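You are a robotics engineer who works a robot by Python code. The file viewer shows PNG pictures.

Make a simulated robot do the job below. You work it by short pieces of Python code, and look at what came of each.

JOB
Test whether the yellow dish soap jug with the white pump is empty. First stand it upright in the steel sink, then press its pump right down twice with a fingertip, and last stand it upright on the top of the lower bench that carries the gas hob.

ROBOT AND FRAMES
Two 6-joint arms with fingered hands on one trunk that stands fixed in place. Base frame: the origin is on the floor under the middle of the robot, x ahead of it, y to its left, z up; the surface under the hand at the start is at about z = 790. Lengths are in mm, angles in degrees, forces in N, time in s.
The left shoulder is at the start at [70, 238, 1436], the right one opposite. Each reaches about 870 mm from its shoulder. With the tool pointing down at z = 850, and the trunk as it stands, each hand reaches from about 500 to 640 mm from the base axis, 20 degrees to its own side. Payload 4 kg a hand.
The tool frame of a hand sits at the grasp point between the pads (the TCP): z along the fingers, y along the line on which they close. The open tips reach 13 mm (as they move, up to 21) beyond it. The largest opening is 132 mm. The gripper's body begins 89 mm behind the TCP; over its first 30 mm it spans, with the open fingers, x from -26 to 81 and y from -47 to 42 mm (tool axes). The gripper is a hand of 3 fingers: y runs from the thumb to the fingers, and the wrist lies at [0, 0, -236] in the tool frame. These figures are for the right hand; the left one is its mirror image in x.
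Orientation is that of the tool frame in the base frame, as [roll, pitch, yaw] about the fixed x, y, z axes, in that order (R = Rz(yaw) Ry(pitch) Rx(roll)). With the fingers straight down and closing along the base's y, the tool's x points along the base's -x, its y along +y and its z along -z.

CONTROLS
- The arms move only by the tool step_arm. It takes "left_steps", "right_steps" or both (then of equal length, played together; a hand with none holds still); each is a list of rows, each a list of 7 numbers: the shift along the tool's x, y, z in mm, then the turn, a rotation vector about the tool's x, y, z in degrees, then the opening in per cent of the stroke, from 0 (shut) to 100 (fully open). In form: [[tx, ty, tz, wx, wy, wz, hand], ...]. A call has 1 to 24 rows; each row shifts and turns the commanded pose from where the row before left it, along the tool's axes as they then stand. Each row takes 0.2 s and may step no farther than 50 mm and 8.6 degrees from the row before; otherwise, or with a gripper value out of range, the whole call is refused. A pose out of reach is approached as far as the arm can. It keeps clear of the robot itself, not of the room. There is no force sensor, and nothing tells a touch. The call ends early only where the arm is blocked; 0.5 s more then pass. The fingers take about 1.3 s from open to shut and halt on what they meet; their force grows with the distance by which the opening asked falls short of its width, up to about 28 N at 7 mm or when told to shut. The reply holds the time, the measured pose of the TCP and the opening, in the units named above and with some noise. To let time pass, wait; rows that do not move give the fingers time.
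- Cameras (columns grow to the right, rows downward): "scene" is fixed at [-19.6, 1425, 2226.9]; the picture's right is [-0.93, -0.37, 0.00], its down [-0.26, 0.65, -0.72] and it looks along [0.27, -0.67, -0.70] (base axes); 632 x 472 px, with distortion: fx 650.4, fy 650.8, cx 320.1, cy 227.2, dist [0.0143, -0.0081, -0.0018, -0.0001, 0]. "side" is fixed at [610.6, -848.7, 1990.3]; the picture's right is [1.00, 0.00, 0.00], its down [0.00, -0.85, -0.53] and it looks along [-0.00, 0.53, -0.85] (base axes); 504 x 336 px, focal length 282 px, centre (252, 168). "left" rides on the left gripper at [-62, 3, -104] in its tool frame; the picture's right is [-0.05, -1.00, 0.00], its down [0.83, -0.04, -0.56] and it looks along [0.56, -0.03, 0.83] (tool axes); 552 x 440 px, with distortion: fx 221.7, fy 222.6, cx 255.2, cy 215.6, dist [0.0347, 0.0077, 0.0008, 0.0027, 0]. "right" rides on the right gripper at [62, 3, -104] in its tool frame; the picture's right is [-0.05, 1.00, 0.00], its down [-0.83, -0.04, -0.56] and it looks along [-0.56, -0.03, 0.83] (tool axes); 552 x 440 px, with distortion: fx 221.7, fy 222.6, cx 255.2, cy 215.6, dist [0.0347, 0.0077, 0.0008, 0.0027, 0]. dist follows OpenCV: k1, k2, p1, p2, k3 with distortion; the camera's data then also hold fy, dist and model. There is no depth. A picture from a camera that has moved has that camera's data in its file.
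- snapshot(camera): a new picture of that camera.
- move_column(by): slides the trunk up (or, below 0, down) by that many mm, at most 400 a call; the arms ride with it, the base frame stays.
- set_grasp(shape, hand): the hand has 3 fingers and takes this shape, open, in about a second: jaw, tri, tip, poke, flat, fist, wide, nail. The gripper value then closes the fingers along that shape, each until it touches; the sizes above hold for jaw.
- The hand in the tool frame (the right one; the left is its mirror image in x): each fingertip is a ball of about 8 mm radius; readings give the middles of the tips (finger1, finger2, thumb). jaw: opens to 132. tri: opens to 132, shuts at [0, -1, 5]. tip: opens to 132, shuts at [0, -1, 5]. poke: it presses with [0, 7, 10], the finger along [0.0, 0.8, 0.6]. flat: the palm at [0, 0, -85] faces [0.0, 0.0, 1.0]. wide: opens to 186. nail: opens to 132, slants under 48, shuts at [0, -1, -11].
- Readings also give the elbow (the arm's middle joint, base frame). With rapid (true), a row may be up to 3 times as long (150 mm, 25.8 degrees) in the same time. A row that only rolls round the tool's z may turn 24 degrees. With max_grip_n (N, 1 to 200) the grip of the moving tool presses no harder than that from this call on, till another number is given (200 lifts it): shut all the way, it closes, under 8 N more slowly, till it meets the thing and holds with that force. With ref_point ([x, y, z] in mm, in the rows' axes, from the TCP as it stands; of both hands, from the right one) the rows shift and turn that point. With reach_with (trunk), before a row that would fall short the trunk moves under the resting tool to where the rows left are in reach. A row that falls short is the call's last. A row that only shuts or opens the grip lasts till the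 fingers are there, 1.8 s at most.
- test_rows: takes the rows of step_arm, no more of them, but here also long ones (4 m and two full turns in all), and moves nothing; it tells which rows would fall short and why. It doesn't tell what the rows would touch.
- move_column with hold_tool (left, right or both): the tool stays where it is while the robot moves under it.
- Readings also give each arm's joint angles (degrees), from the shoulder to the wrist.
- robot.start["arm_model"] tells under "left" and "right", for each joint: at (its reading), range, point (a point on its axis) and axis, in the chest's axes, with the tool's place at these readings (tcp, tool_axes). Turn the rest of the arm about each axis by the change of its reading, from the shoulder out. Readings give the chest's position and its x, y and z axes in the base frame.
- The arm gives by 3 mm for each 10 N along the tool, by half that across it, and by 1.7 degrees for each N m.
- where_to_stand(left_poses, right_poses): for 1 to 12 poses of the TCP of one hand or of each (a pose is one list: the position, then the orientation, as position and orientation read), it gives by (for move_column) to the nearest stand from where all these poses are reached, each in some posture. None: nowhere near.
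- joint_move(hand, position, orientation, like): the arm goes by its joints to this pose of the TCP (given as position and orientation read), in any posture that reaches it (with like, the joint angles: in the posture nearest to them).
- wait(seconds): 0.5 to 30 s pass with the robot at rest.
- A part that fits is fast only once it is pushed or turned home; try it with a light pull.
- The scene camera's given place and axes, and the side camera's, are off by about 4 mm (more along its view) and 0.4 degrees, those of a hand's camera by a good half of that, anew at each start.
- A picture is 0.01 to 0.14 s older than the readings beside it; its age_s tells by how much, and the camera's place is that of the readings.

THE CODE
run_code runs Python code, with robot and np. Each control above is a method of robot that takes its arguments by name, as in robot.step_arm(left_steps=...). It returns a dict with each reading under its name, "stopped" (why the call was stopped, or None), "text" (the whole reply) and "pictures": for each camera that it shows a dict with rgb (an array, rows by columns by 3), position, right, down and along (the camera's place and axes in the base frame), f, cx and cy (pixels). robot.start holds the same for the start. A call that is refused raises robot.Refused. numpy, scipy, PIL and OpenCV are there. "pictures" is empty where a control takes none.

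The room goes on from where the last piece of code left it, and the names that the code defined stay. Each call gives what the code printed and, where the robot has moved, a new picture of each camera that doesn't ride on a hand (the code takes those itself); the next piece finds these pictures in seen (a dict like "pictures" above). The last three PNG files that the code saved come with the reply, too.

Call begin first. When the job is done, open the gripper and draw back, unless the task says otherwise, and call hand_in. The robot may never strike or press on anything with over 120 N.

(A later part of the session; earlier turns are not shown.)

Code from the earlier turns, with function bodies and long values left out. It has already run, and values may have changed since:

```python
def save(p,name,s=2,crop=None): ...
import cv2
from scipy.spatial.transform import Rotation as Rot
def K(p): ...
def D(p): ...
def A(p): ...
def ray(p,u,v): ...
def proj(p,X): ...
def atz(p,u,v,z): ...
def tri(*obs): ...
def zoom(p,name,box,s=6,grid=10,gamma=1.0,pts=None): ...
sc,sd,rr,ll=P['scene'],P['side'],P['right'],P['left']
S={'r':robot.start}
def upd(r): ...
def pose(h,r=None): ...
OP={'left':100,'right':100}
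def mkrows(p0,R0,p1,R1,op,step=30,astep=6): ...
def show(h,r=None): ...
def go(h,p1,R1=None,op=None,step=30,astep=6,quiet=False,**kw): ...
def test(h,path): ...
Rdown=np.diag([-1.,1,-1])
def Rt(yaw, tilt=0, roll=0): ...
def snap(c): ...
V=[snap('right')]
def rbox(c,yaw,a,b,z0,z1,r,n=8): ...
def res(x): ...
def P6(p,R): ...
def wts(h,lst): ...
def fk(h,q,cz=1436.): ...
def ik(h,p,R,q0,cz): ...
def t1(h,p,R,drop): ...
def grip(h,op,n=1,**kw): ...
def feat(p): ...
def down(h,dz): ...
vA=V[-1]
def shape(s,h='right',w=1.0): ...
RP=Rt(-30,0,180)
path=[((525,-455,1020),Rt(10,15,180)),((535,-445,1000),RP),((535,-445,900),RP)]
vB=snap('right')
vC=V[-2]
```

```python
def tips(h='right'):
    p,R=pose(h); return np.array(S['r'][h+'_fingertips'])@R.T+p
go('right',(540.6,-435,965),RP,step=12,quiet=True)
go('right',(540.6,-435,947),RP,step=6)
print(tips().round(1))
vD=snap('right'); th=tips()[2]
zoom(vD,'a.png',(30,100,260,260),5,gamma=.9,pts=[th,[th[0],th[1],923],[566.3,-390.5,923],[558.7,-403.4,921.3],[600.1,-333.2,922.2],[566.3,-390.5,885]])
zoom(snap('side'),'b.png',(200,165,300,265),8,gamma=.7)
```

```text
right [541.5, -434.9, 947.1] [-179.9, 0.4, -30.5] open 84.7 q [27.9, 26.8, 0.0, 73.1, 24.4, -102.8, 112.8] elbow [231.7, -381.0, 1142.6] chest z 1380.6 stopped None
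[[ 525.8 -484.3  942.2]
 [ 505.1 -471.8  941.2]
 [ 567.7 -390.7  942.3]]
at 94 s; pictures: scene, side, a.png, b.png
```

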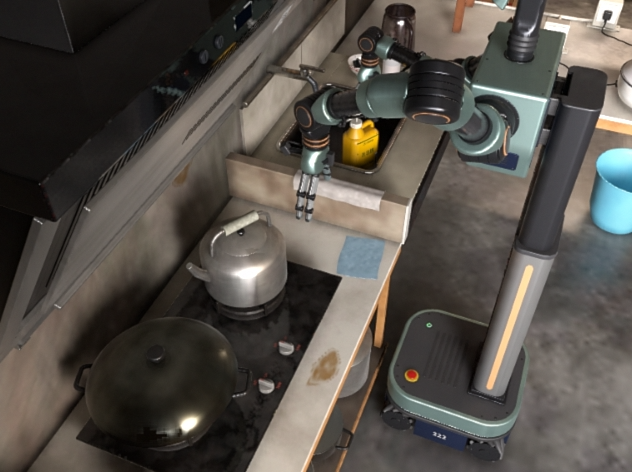

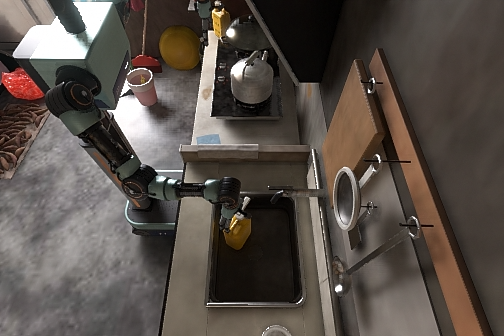

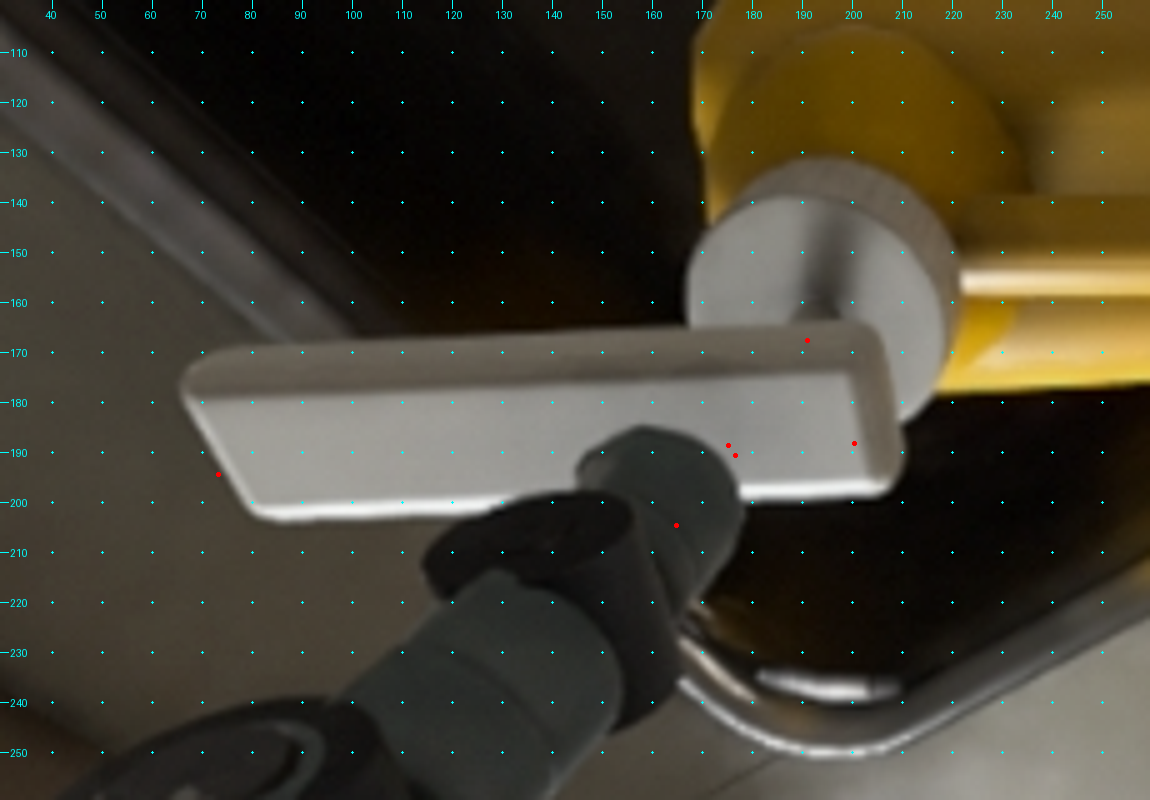

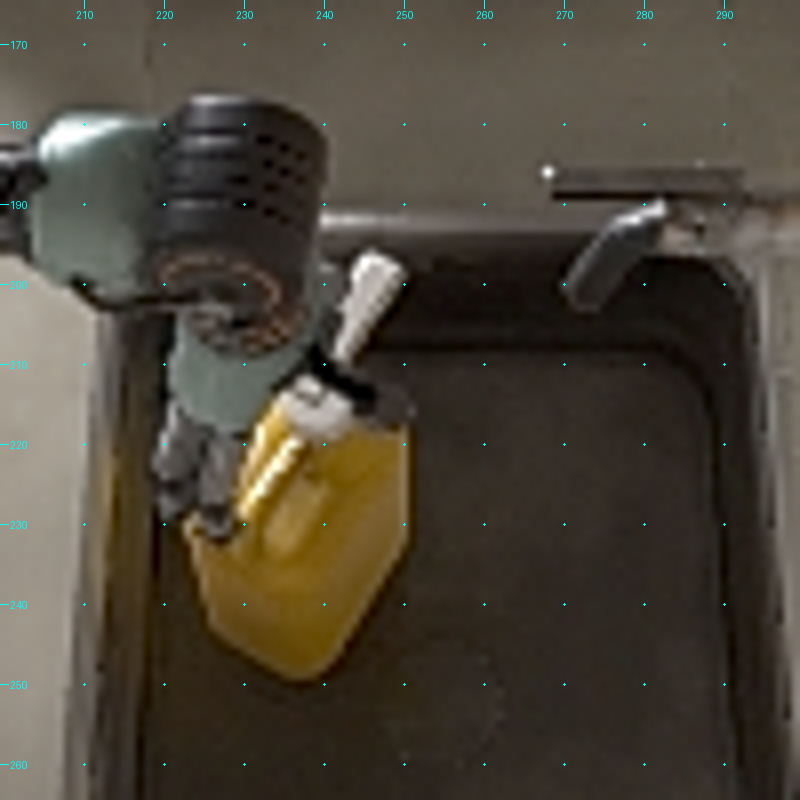

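```python
def edge(prof,lo,hi,sign):
    g=np.gradient(prof)*sign; i=lo+int(np.argmax(g[lo:hi]))
    a,b,c=g[i-1],g[i],g[i+1]; return i+0.5*(a-c)/(a-2*b+c+1e-9)
def pf(p):
    a=cv2.GaussianBlur(np.asarray(p['rgb']).astype(float),(0,0),.8)
    b=a[...,2]
    hd=edge(b[:,105:115].mean(1),150,205,1)     # near edge of the head's top face
    yl=(a[...,0]-a[...,2])/(a.sum(2)+15)
    cp=edge(yl[:,186:198].mean(1),115,175,-1)   # lower rim of the cap
    return round(float(hd),1),round(float(cp),1)
print(pf(vD))
log=[];PR=[]
cmd=0
for i in range(8):
    r=down('right',3); cmd+=3; p=snap('right'); PR.append(p)
    print(cmd,r['right_position'],r['right_orientation'],r['right_fingertips'][2],pf(p),r['stopped'])
zoom(p,'a.png',(30,100,260,260),5,gamma=.9)
```

```text
(199.3, 130.8)
3 [540.6, -436.3, 944.7] [180.0, 0.3, -30.3] [0.2, -51.4, 4.9] (202.2, 132.5) None
6 [541.6, -436.0, 940.0] [180.0, 0.3, -30.3] [0.2, -51.4, 4.9] (203.3, 132.4) None
9 [540.7, -435.9, 938.8] [180.0, 0.3, -30.3] [0.2, -51.4, 4.9] (183.8, 133.5) None
12 [541.7, -436.8, 935.7] [-179.8, 0.4, -30.2] [0.3, -52.3, 3.7] (173.0, 134.7) None
15 [541.0, -435.9, 933.4] [-179.7, 0.4, -30.2] [0.3, -52.3, 3.7] (173.1, 135.7) None
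18 [541.5, -436.9, 930.6] [-179.6, 0.2, -30.2] [0.3, -52.3, 3.7] (173.2, 136.9) None
21 [542.5, -435.6, 929.0] [-179.5, 0.3, -30.2] [0.3, -52.3, 3.7] (173.2, 137.7) None
24 [541.5, -435.7, 926.5] [-179.4, 0.1, -30.2] [0.3, -52.3, 3.7] (173.0, 138.5) None
at 103 s; pictures: scene, side, a.png
```

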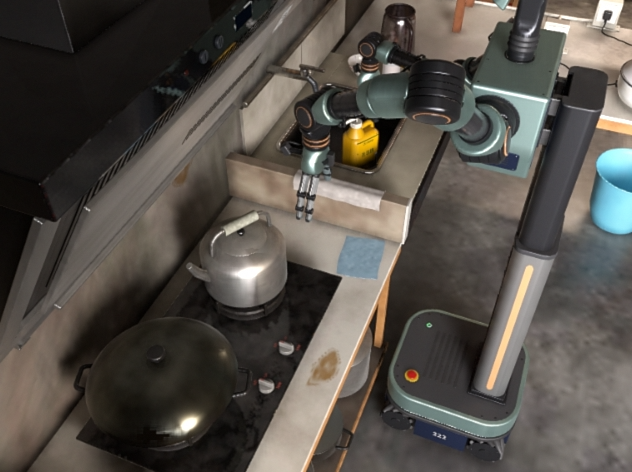

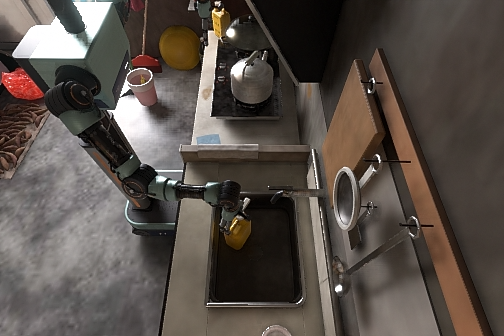

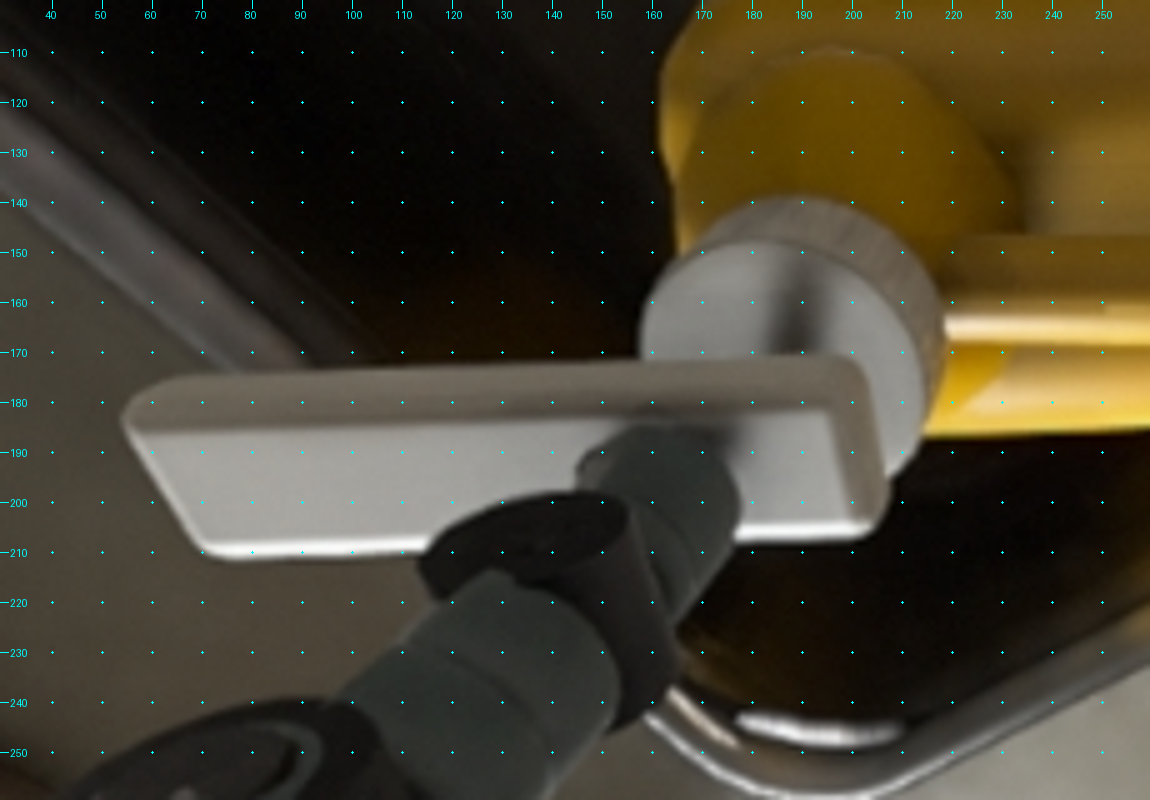

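```python
last=pf(p)[1];stall=0
for i in range(8):
    r=down('right',3); cmd+=3; p=snap('right'); PR.append(p); ff=pf(p)
    print(cmd,r['right_position'],r['right_orientation'],r['right_fingertips'][2],ff,r['stopped'])
    if ff[1]-last<0.4 or r['stopped']: break
    last=ff[1]
zoom(p,'a.png',(30,100,260,260),5,gamma=.9)
zoom(snap('scene'),'c.png',(330,95,390,175),10,gamma=.8)
```

```text
27 [542.6, -435.5, 924.9] [-179.3, 0.1, -30.1] [0.3, -52.3, 3.7] (173.2, 139.5) None
30 [541.9, -435.4, 921.2] [-179.2, 0.1, -30.1] [0.3, -52.3, 3.7] (173.2, 140.5) None
33 [541.8, -434.8, 920.2] [-179.1, 0.0, -30.2] [0.3, -52.3, 3.7] (173.2, 141.5) None
36 [541.9, -434.7, 920.2] [-178.7, -0.1, -30.2] [0.3, -52.3, 3.7] (172.9, 141.4) None
at 106 s; pictures: scene, side, a.png, c.png
```

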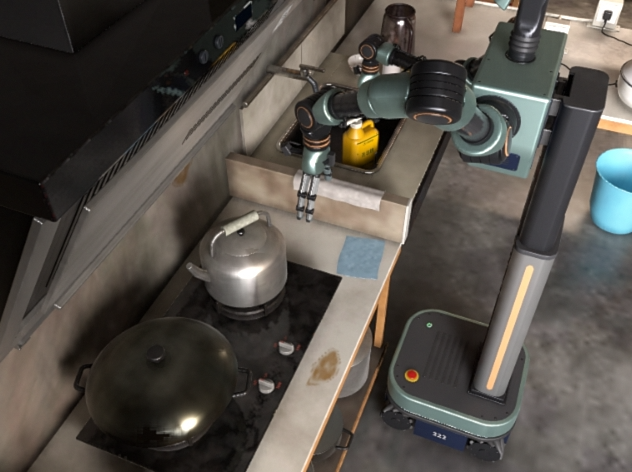

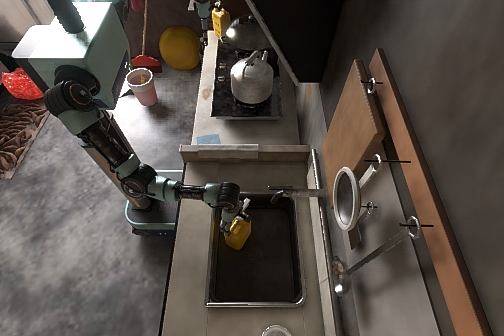

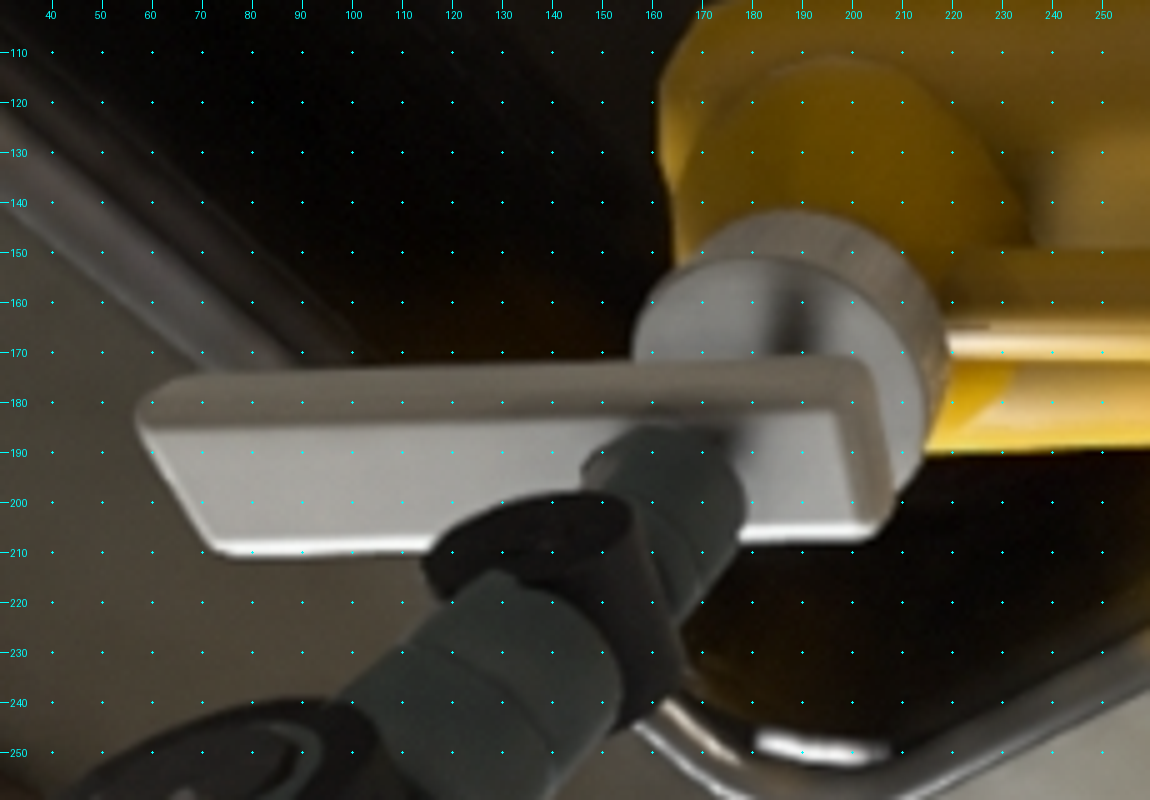

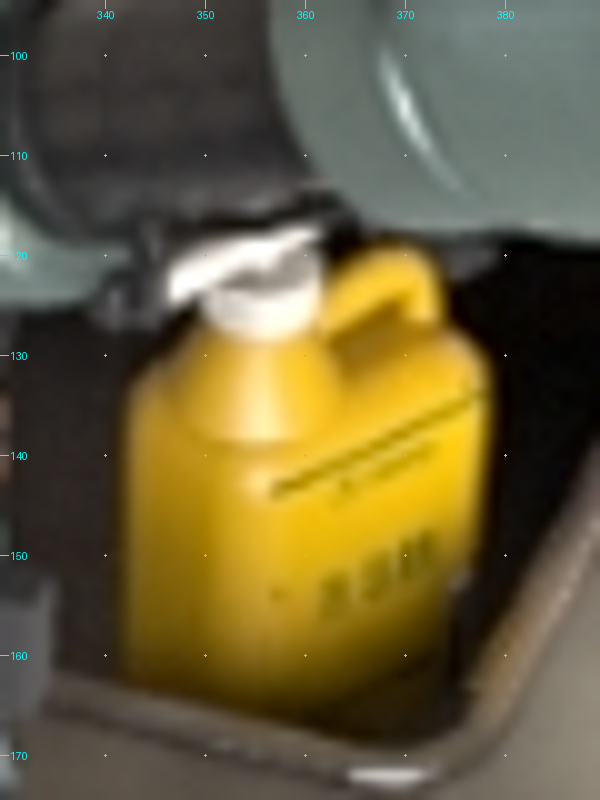

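```python
r=down('right',2.5); cmd+=2.5; p=snap('right'); print(cmd,r['right_position'],r['right_orientation'],r['right_fingertips'][2],pf(p),r['stopped'])
save(p,'a.png')
Rc=RP
def vert(h,dzs,R):
    rows=[[*map(float,R.T@np.array([0,0,dz])),0,0,0,OP[h]] for dz in dzs]
    return upd(robot.step_arm(**{h+'_steps':rows}))
r=vert('right',[cmd/8]*8,Rc); r=upd(robot.wait(seconds=1.5)); show('right')
p=snap('right'); print(pf(p),pf(vD)); save(p,'b.png')
```

```text
38.5 [541.8, -436.3, 919.3] [-178.2, -0.3, -30.1] [0.3, -52.3, 3.7] (173.1, 141.8) None
right [541.7, -435.9, 944.9] [180.0, 0.3, -30.3] open 85.5 q [27.8, 26.8, 0.0, 73.2, 24.3, -102.8, 112.7] elbow [232.4, -382.2, 1142.7] chest z 1380.7 stopped None
(199.0, 130.7) (199.3, 130.8)
at 110 s; pictures: scene, side, a.png, b.png
```

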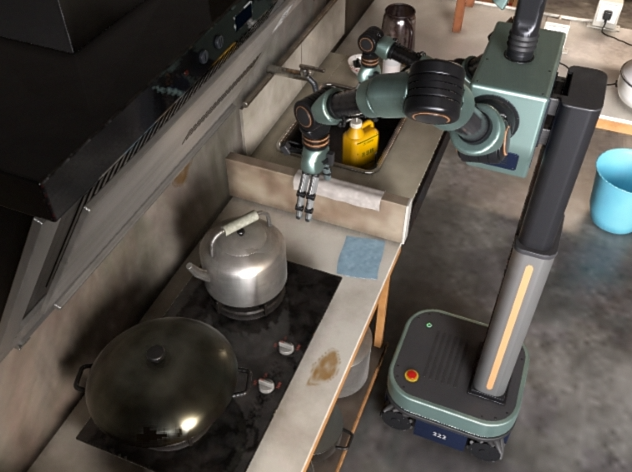

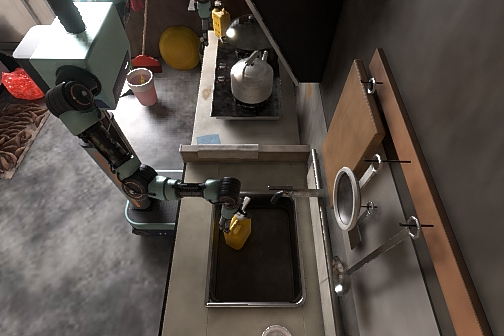

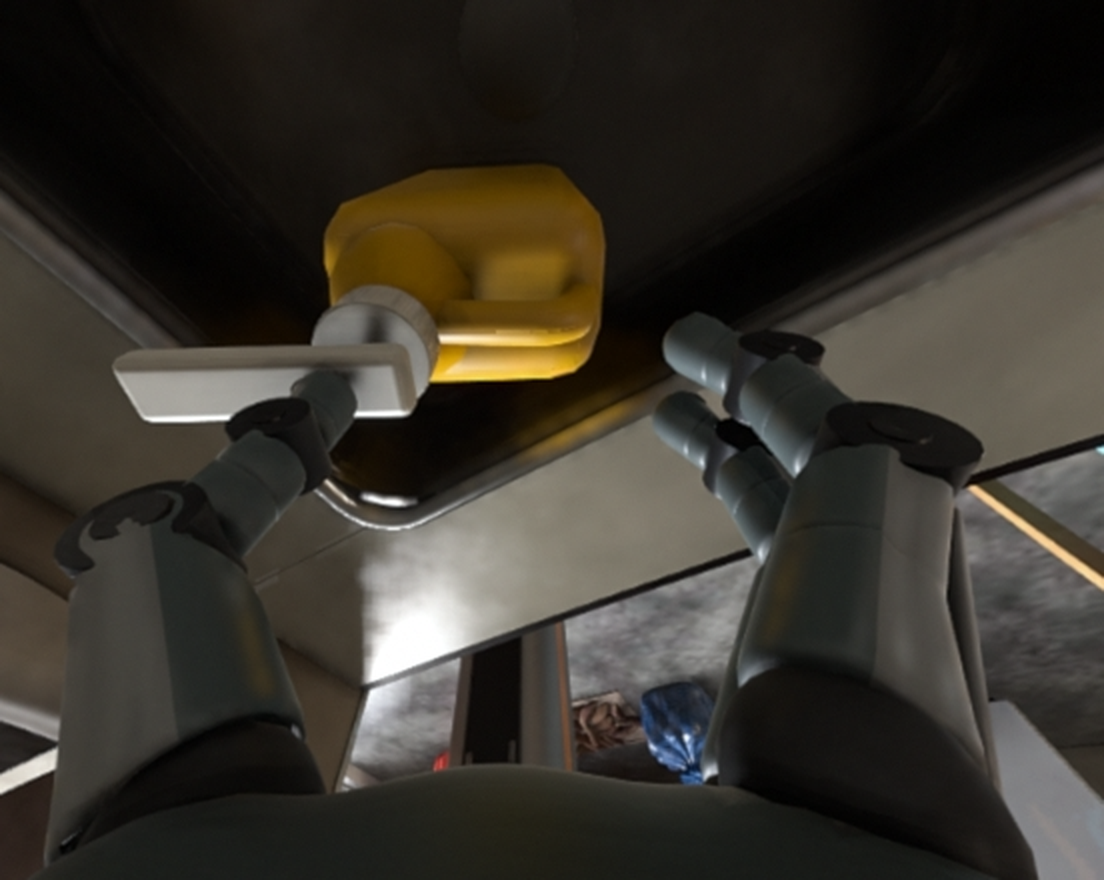

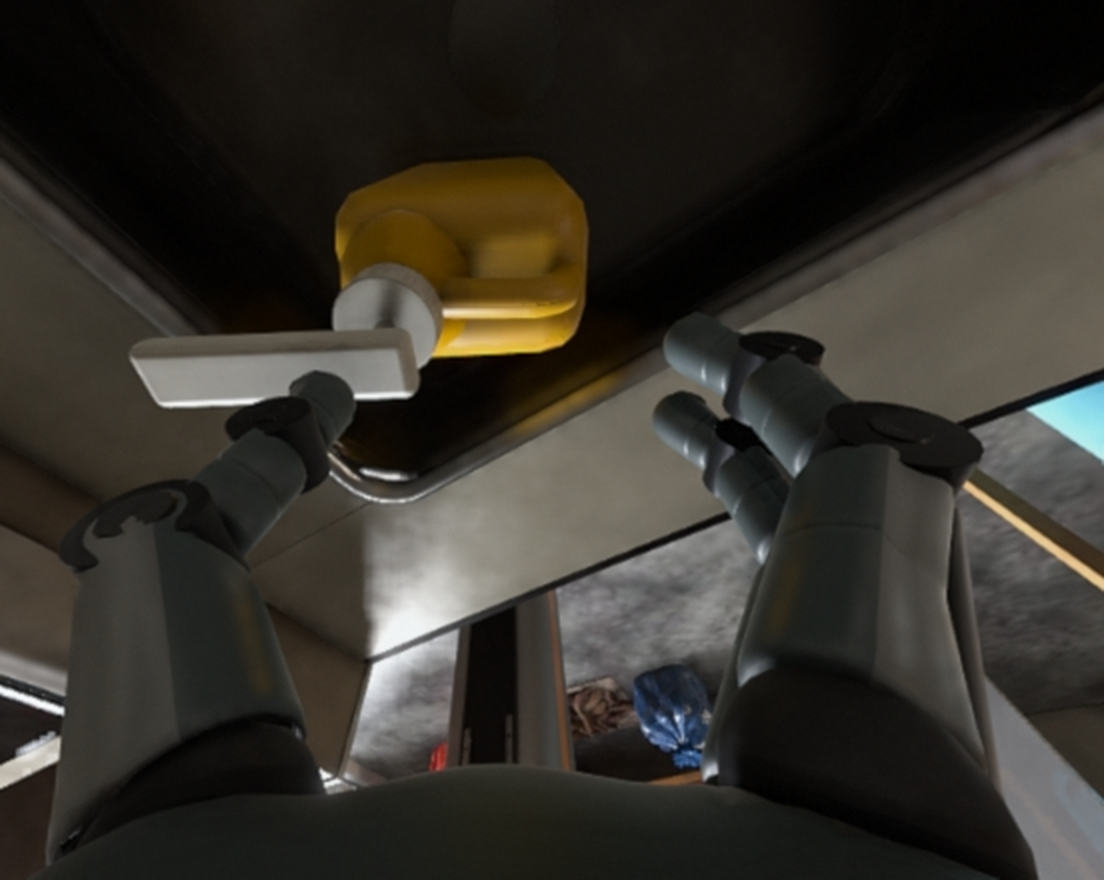

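```python
r=vert('right',[-4.5]*6,Rc); pm=snap('right'); print(r['right_position'],pf(pm))
r=vert('right',[-3,-3,-3,0],Rc); p=snap('right'); print(r['right_position'],r['right_orientation'],pf(p))
r=vert('right',[-2.5,0],Rc); p=snap('right'); print(r['right_position'],r['right_orientation'],pf(p),r['stopped'])
zoom(p,'a.png',(20,20,320,260),4,gamma=.55,grid=50)
r=vert('right',[38.5/8]*8,Rc); r=upd(robot.wait(seconds=1.5)); show('right')
p=snap('right'); print(pf(p),pf(vD))
go('right',(535.4,-444,999),RP,step=15)
p=snap('right'); zoom(p,'b.png',(20,0,320,240),4,gamma=.5,grid=50); zoom(vB,'c.png',(20,0,320,240),4,gamma=.5,grid=50)
```

```text
[540.7, -434.7, 923.4] (172.3, 138.7)
[542.8, -434.4, 919.0] [-178.5, -0.1, -30.1] (172.2, 140.9)
[542.8, -434.7, 918.6] [-178.2, -0.2, -30.0] (172.2, 141.1) None
right [539.9, -435.2, 945.3] [-179.9, 0.3, -30.2] open 85.5 q [27.6, 26.9, 0.0, 73.5, 24.5, -102.7, 112.8] elbow [226.1, -382.6, 1143.3] chest z 1381.5 stopped None
(198.5, 130.1) (199.3, 130.8)
right [535.2, -445.1, 997.7] [179.8, -0.2, -30.3] open 85.5 q [28.9, 30.4, 0.0, 79.8, 27.9, -109.7, 114.7] elbow [230.1, -399.3, 1152.6] chest z 1381.5 stopped None
at 119 s; pictures: scene, side, a.png, b.png, c.png
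```

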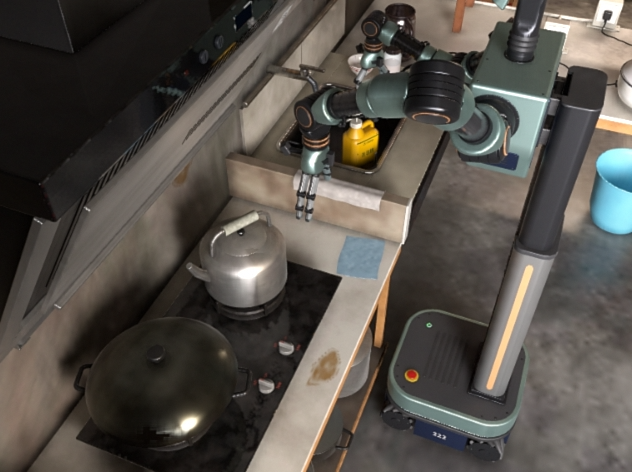

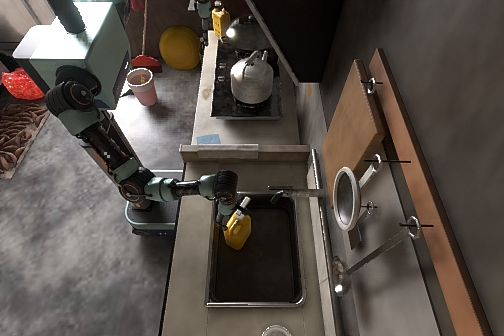

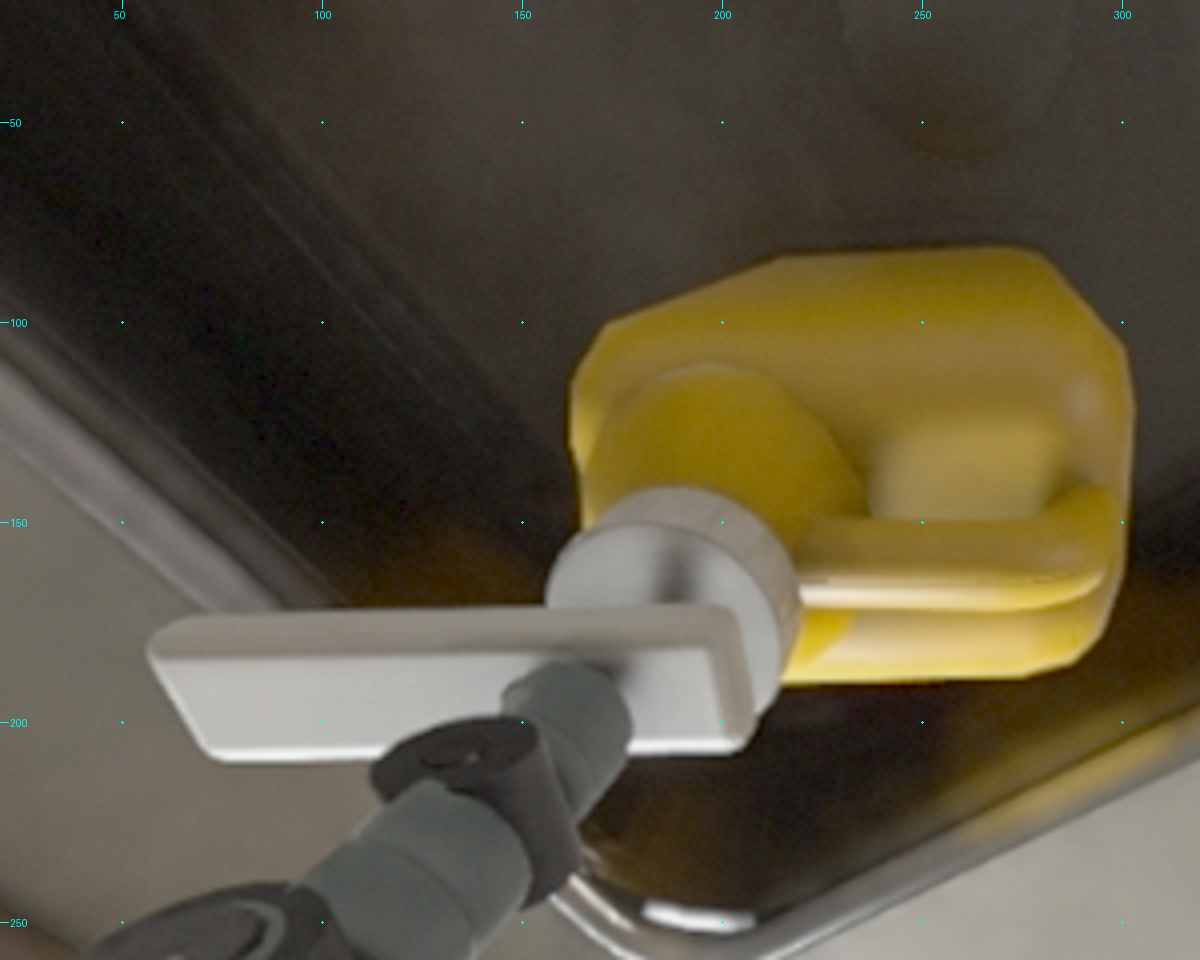

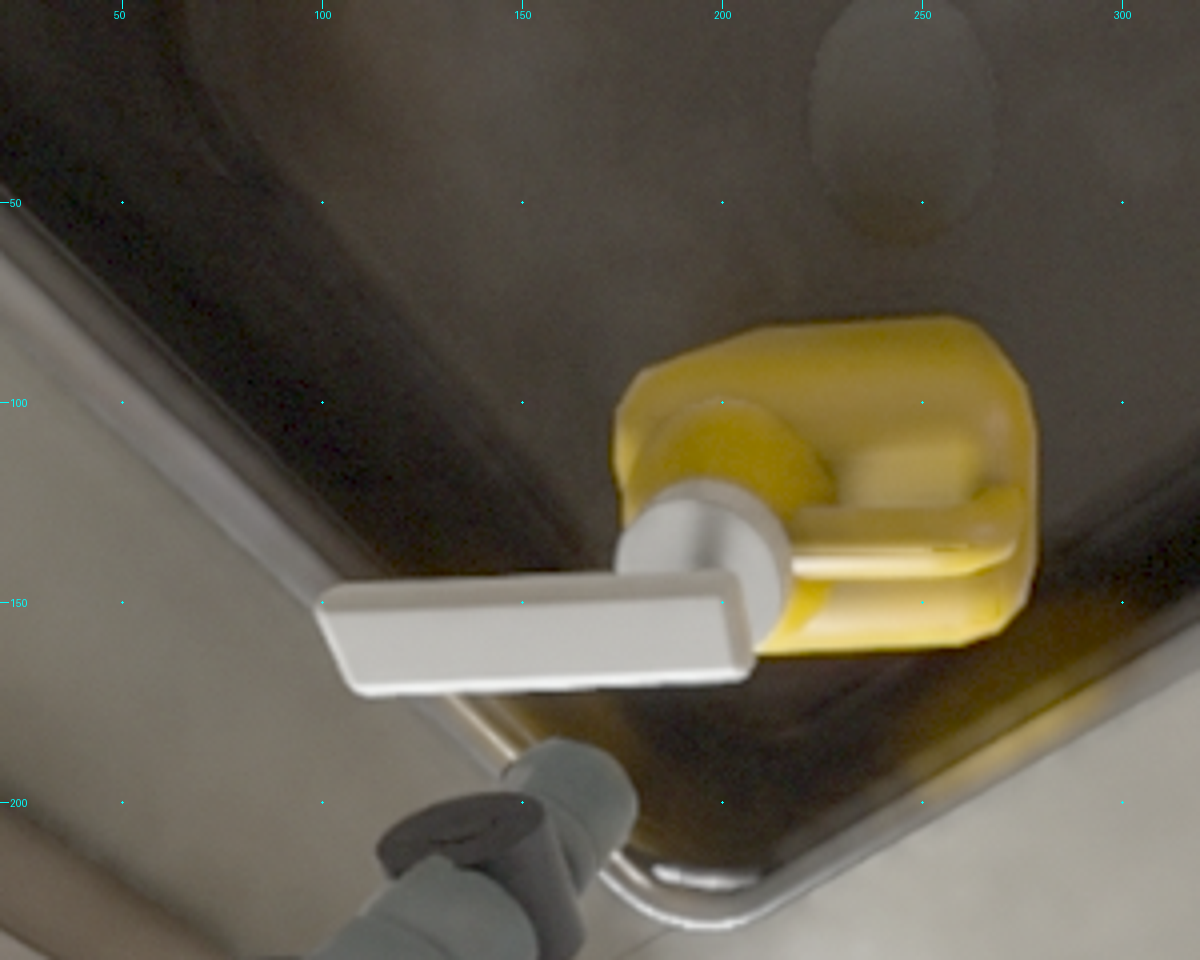

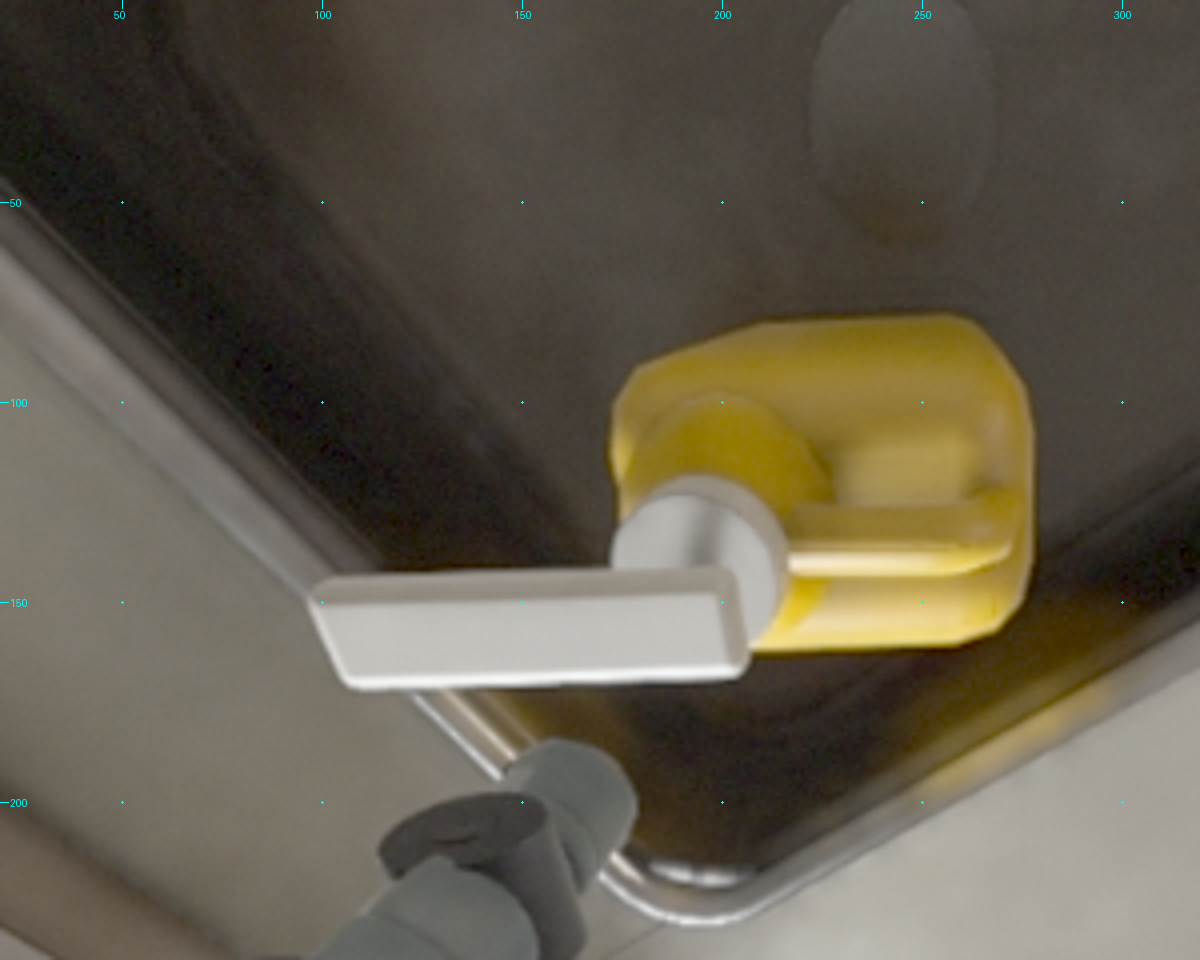

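```python
def aty(p,u,v,y):
    o,d=ray(p,u,v); return o+d*(y-o[1])/d[1]
for y in (30,57,100): print('hood edge',[aty(sd,u,v,y).round().tolist() for u,v in [(298,83),(280,50),(262,22),(247,0)]])
go('right',(525,-455,1020),Rt(10,15,180),op=95,quiet=True)
go('right',(540,-400,1040),Rt(50,45,180))
r=upd(robot.move_column(by=-130,hold_tool='right')); show('right')
vE=snap('right'); save(vE,'a.png')
for hd,x,y in [(78,680,55),(75,690,55),(82,680,65),(72,700,55)]:
    RB=Rt(hd,45,180)
    path=[((580,-220,1075),Rt(60,45,180)),((x,-100,1075),RB),((x,y,1075),RB),((x,y,880),RB)]
    print(hd,x,y); test('right',path)
    print([ik('right',p,R,[40,0,0,70,40,-90,30],1251) for p,R in path[2:]])
```

```text
hood edge [[790.0, 30.0, 1217.0], [706.0, 30.0, 1366.0], [640.0, 30.0, 1468.0], [592.0, 30.0, 1536.0]]
hood edge [[796.0, 57.0, 1194.0], [709.0, 57.0, 1346.0], [641.0, 57.0, 1452.0], [592.0, 57.0, 1522.0]]
hood edge [[805.0, 100.0, 1156.0], [714.0, 100.0, 1316.0], [642.0, 100.0, 1426.0], [591.0, 100.0, 1500.0]]
right [538.9, -400.7, 1041.1] [179.7, -45.3, 50.4] open 126.4 q [4.4, 55.7, 0.0, 89.6, 92.3, -66.2, 32.8] elbow [115.4, -502.6, 1204.2] chest z 1381.1 stopped None
right [538.5, -400.2, 1041.3] [179.8, -45.2, 50.3] open 126.4 q [9.9, 70.4, 0.0, 97.7, 102.8, -68.8, 44.7] elbow [117.2, -537.7, 1152.7] chest z 1249.9 stopped None
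78 680 55
every row is in reach
right fingertips at the last pose, as now bent (base frame): [[752.0, 53.0, 884.0], [750.0, 37.0, 867.0], [612.0, 73.0, 877.0]]
[(array([ 60., -14.,   0.,  56.,  34., -96.,  33.]), 0.0, [[355.0, -158.0, 1125.0], [645.0, -108.0, 1242.0]]), (array([ 52., -13.,   0.,  36.,  35., -74.,  15.]), 0.0, [[336.0, -168.0, 1084.0], [645.0, -108.0, 1047.0]])]
75 690 55
every row is in reach
right fingertips at the last pose, as now bent (base frame): [[762.0, 49.0, 884.0], [759.0, 33.0, 867.0], [623.0, 77.0, 877.0]]
[(array([ 61., -15.,   0.,  55.,  32., -93.,  35.]), 0.0, [[356.0, -158.0, 1127.0], [647.0, -106.0, 1242.0]]), (array([ 53., -13.,   0.,  34.,  35., -71.,  17.]), 0.0, [[339.0, -168.0, 1088.0], [647.0, -106.0, 1047.0]])]
82 680 65
every row is in reach
right fingertips at the last pose, as now bent (base frame): [[752.0, 68.0, 884.0], [751.0, 51.0, 867.0], [610.0, 78.0, 877.0]]
[(array([ 64., -15.,   0.,  50.,  35., -95.,  29.]), 0.0, [[362.0, -158.0, 1141.0], [657.0, -101.0, 1242.0]]), (array([ 60., -13.,   0.,  21.,  39., -70.,   9.]), 0.0, [[356.0, -168.0, 1121.0], [657.0, -100.0, 1047.0]])]
72 700 55
every row is in reach
right fingertips at the last pose, as now bent (base frame): [[772.0, 45.0, 884.0], [768.0, 29.0, 867.0], [634.0, 80.0, 877.0]]
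[(array([ 61., -15.,   0.,  54.,  31., -91.,  37.]), 0.0, [[357.0, -157.0, 1130.0], [648.0, -104.0, 1242.0]]), (array([ 54., -13.,   0.,  32.,  34., -68.,  19.]), 0.0, [[341.0, -167.0, 1093.0], [648.0, -104.0, 1047.0]])]
at 126 s; pictures: scene, side, a.png
```

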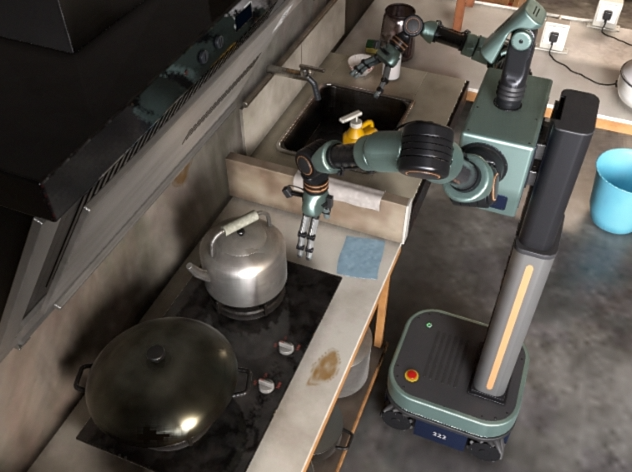

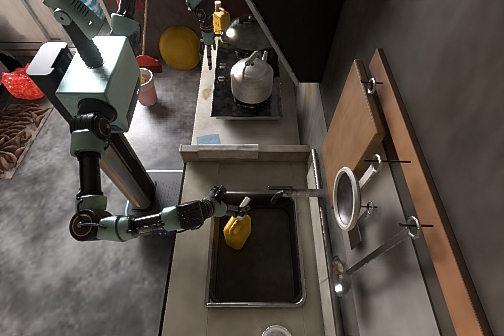

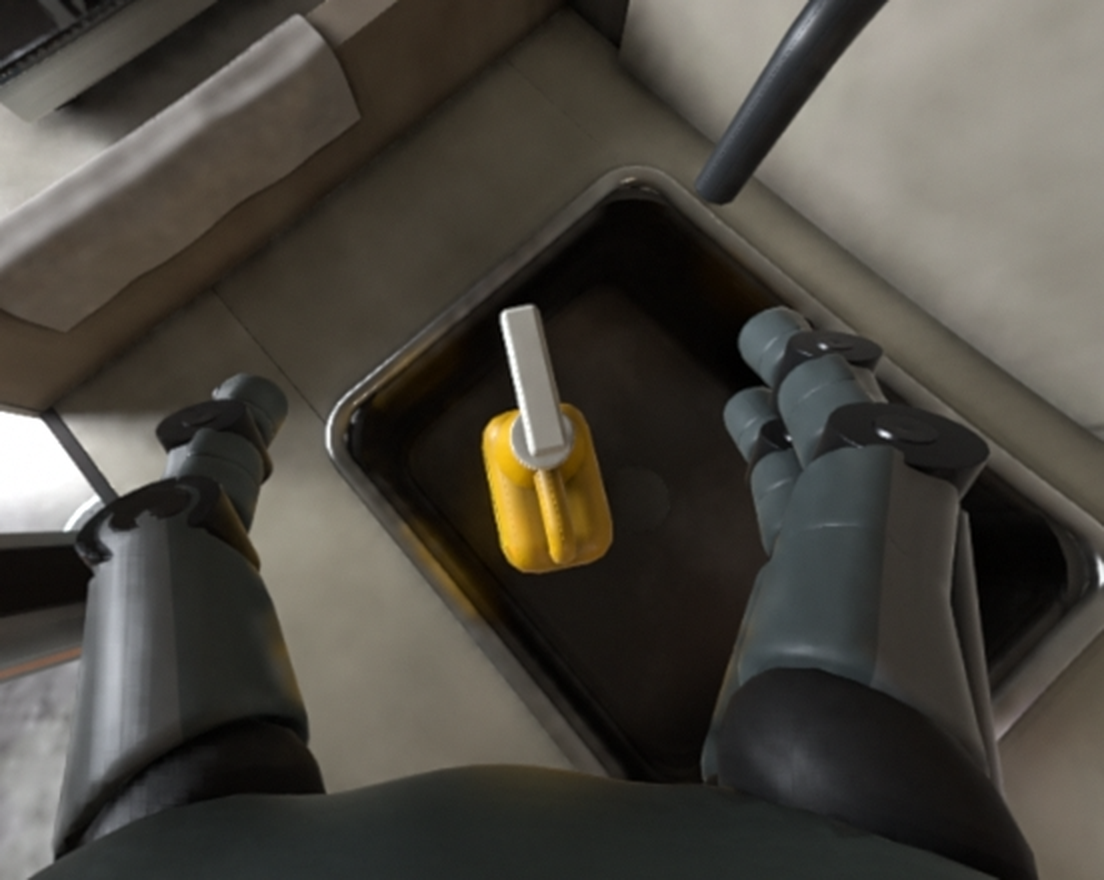

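```python
RB=Rt(80,45,180)
go('right',(580,-220,1075),Rt(60,45,180),quiet=True); vF=snap('right')
go('right',(670,-80,1075),RB,quiet=True); vG=snap('right')
go('right',(675,60,1010),RB); vH=snap('right')
pl,Rl=pose('left')
RL=Rot.from_euler('z',115,degrees=True).as_matrix()@Rdown
test('left',[((385,340,1090),RL)])
save(vG,'a.png');save(vH,'b.png')
```

```text
right [675.7, 59.3, 1007.7] [-179.9, -45.0, 79.9] open 126.4 q [54.7, -14.5, 0.0, 54.6, 33.2, -91.5, 27.1] elbow [339.8, -158.4, 1099.5] chest z 1251.1 stopped None
every row is in reach
left fingertips at the last pose, as now bent (base frame): [[311.0, 318.0, 1085.0], [321.0, 296.0, 1085.0], [451.0, 370.0, 1087.0]]
at 131 s; pictures: scene, side, a.png, b.png
```

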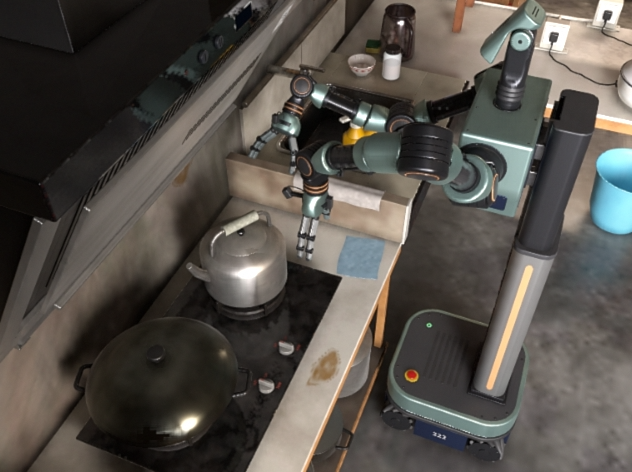

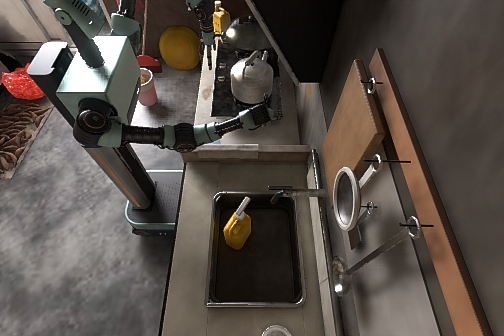

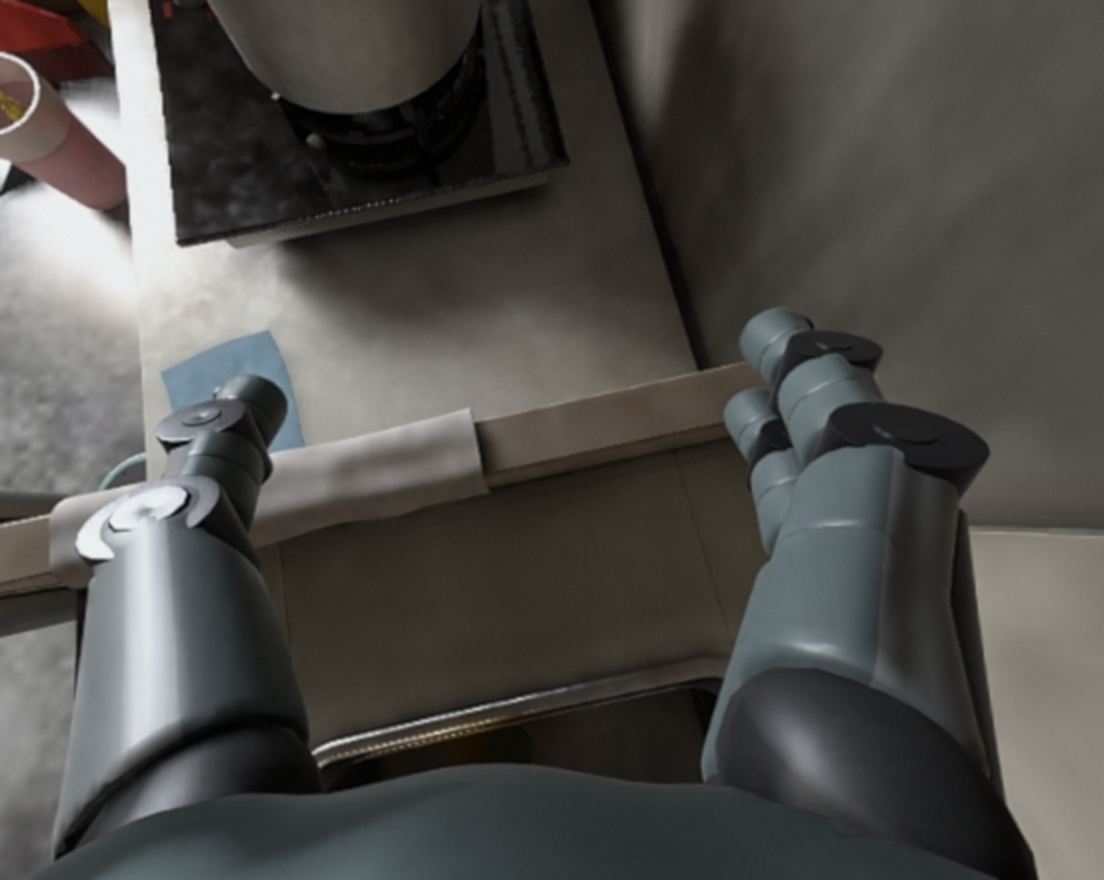

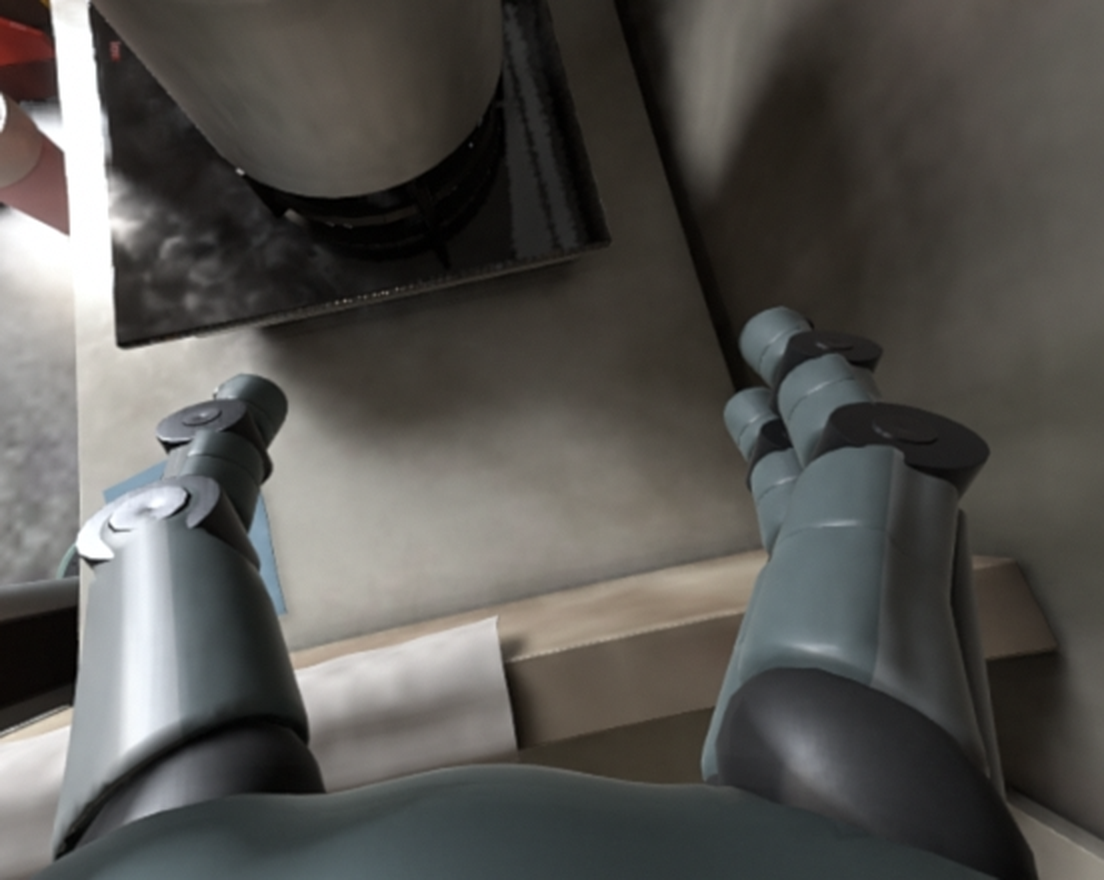

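```python
go('left',(385,340,1090),RL,astep=8)
lA=snap('left'); save(lA,'a.png')
print('hob FR',tri((vG,89,123),(vH,59,173.5),(V[3],6,210)))
print('hob BR',tri((vG,284,82),(vH,305,122),(V[3],148,95)))
print('ledge top y+ @cloth',tri((vG,236.5,210.5),(vH,252,331)))
print('ledge top y- @cloth',tri((vG,240.5,236),(vH,258.5,375)))
print('cloth low corner',tri((vG,235,204),(vH,248.5,308),(V[3],154.5,194)))
print('blue corner',tri((vG,134.5,165),(V[2],486,38),(V[3],70.5,223)), tri((vG,80.5,185),(vH,52,246),(V[3],33,267)))
for z in (715,720,730):print(z,'ledge foot',[atz(vH,u,v,z).round().tolist() for u,v in [(150,326),(250,301),(370,277)]],'bench back',atz(vH,345,115,z).round())
```

```text
left [383.6, 338.2, 1091.0] [-179.8, -0.2, -65.1] open 131.7 q [-6.7, 138.3, 0.0, 127.9, -52.5, 56.4, 54.3] elbow [124.8, 451.8, 1485.8] chest z 1251.1 stopped None
hob FR (array([380.1, 234.6, 791.5]), [2.1, 2.0, 0.7])
hob BR (array([787.6, 236.8, 787.7]), [1.5, 0.7, 0.9])
ledge top y+ @cloth (array([645.6, -33.2, 882.8]), [0.3, 0.3])
ledge top y- @cloth (array([644.2, -70.6, 885.4]), [0.4, 0.4])
cloth low corner (array([644.2, -15.8, 865.7]), [2.8, 1.1, 1.9])
blue corner (array([423.5, 162.3, 719.8]), [1.0, 4.1, 3.1]) (array([300. , 139.9, 722. ]), [1.2, 0.8, 0.8])
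715 ledge foot [[455.0, -34.0, 715.0], [633.0, -31.0, 715.0], [845.0, -34.0, 715.0]] bench back [893. 277. 715.]
720 ledge foot [[458.0, -34.0, 720.0], [634.0, -30.0, 720.0], [843.0, -33.0, 720.0]] bench back [890. 274. 720.]
730 ledge foot [[463.0, -32.0, 730.0], [634.0, -29.0, 730.0], [839.0, -31.0, 730.0]] bench back [885. 268. 730.]
at 135 s; pictures: scene, side, a.png
```

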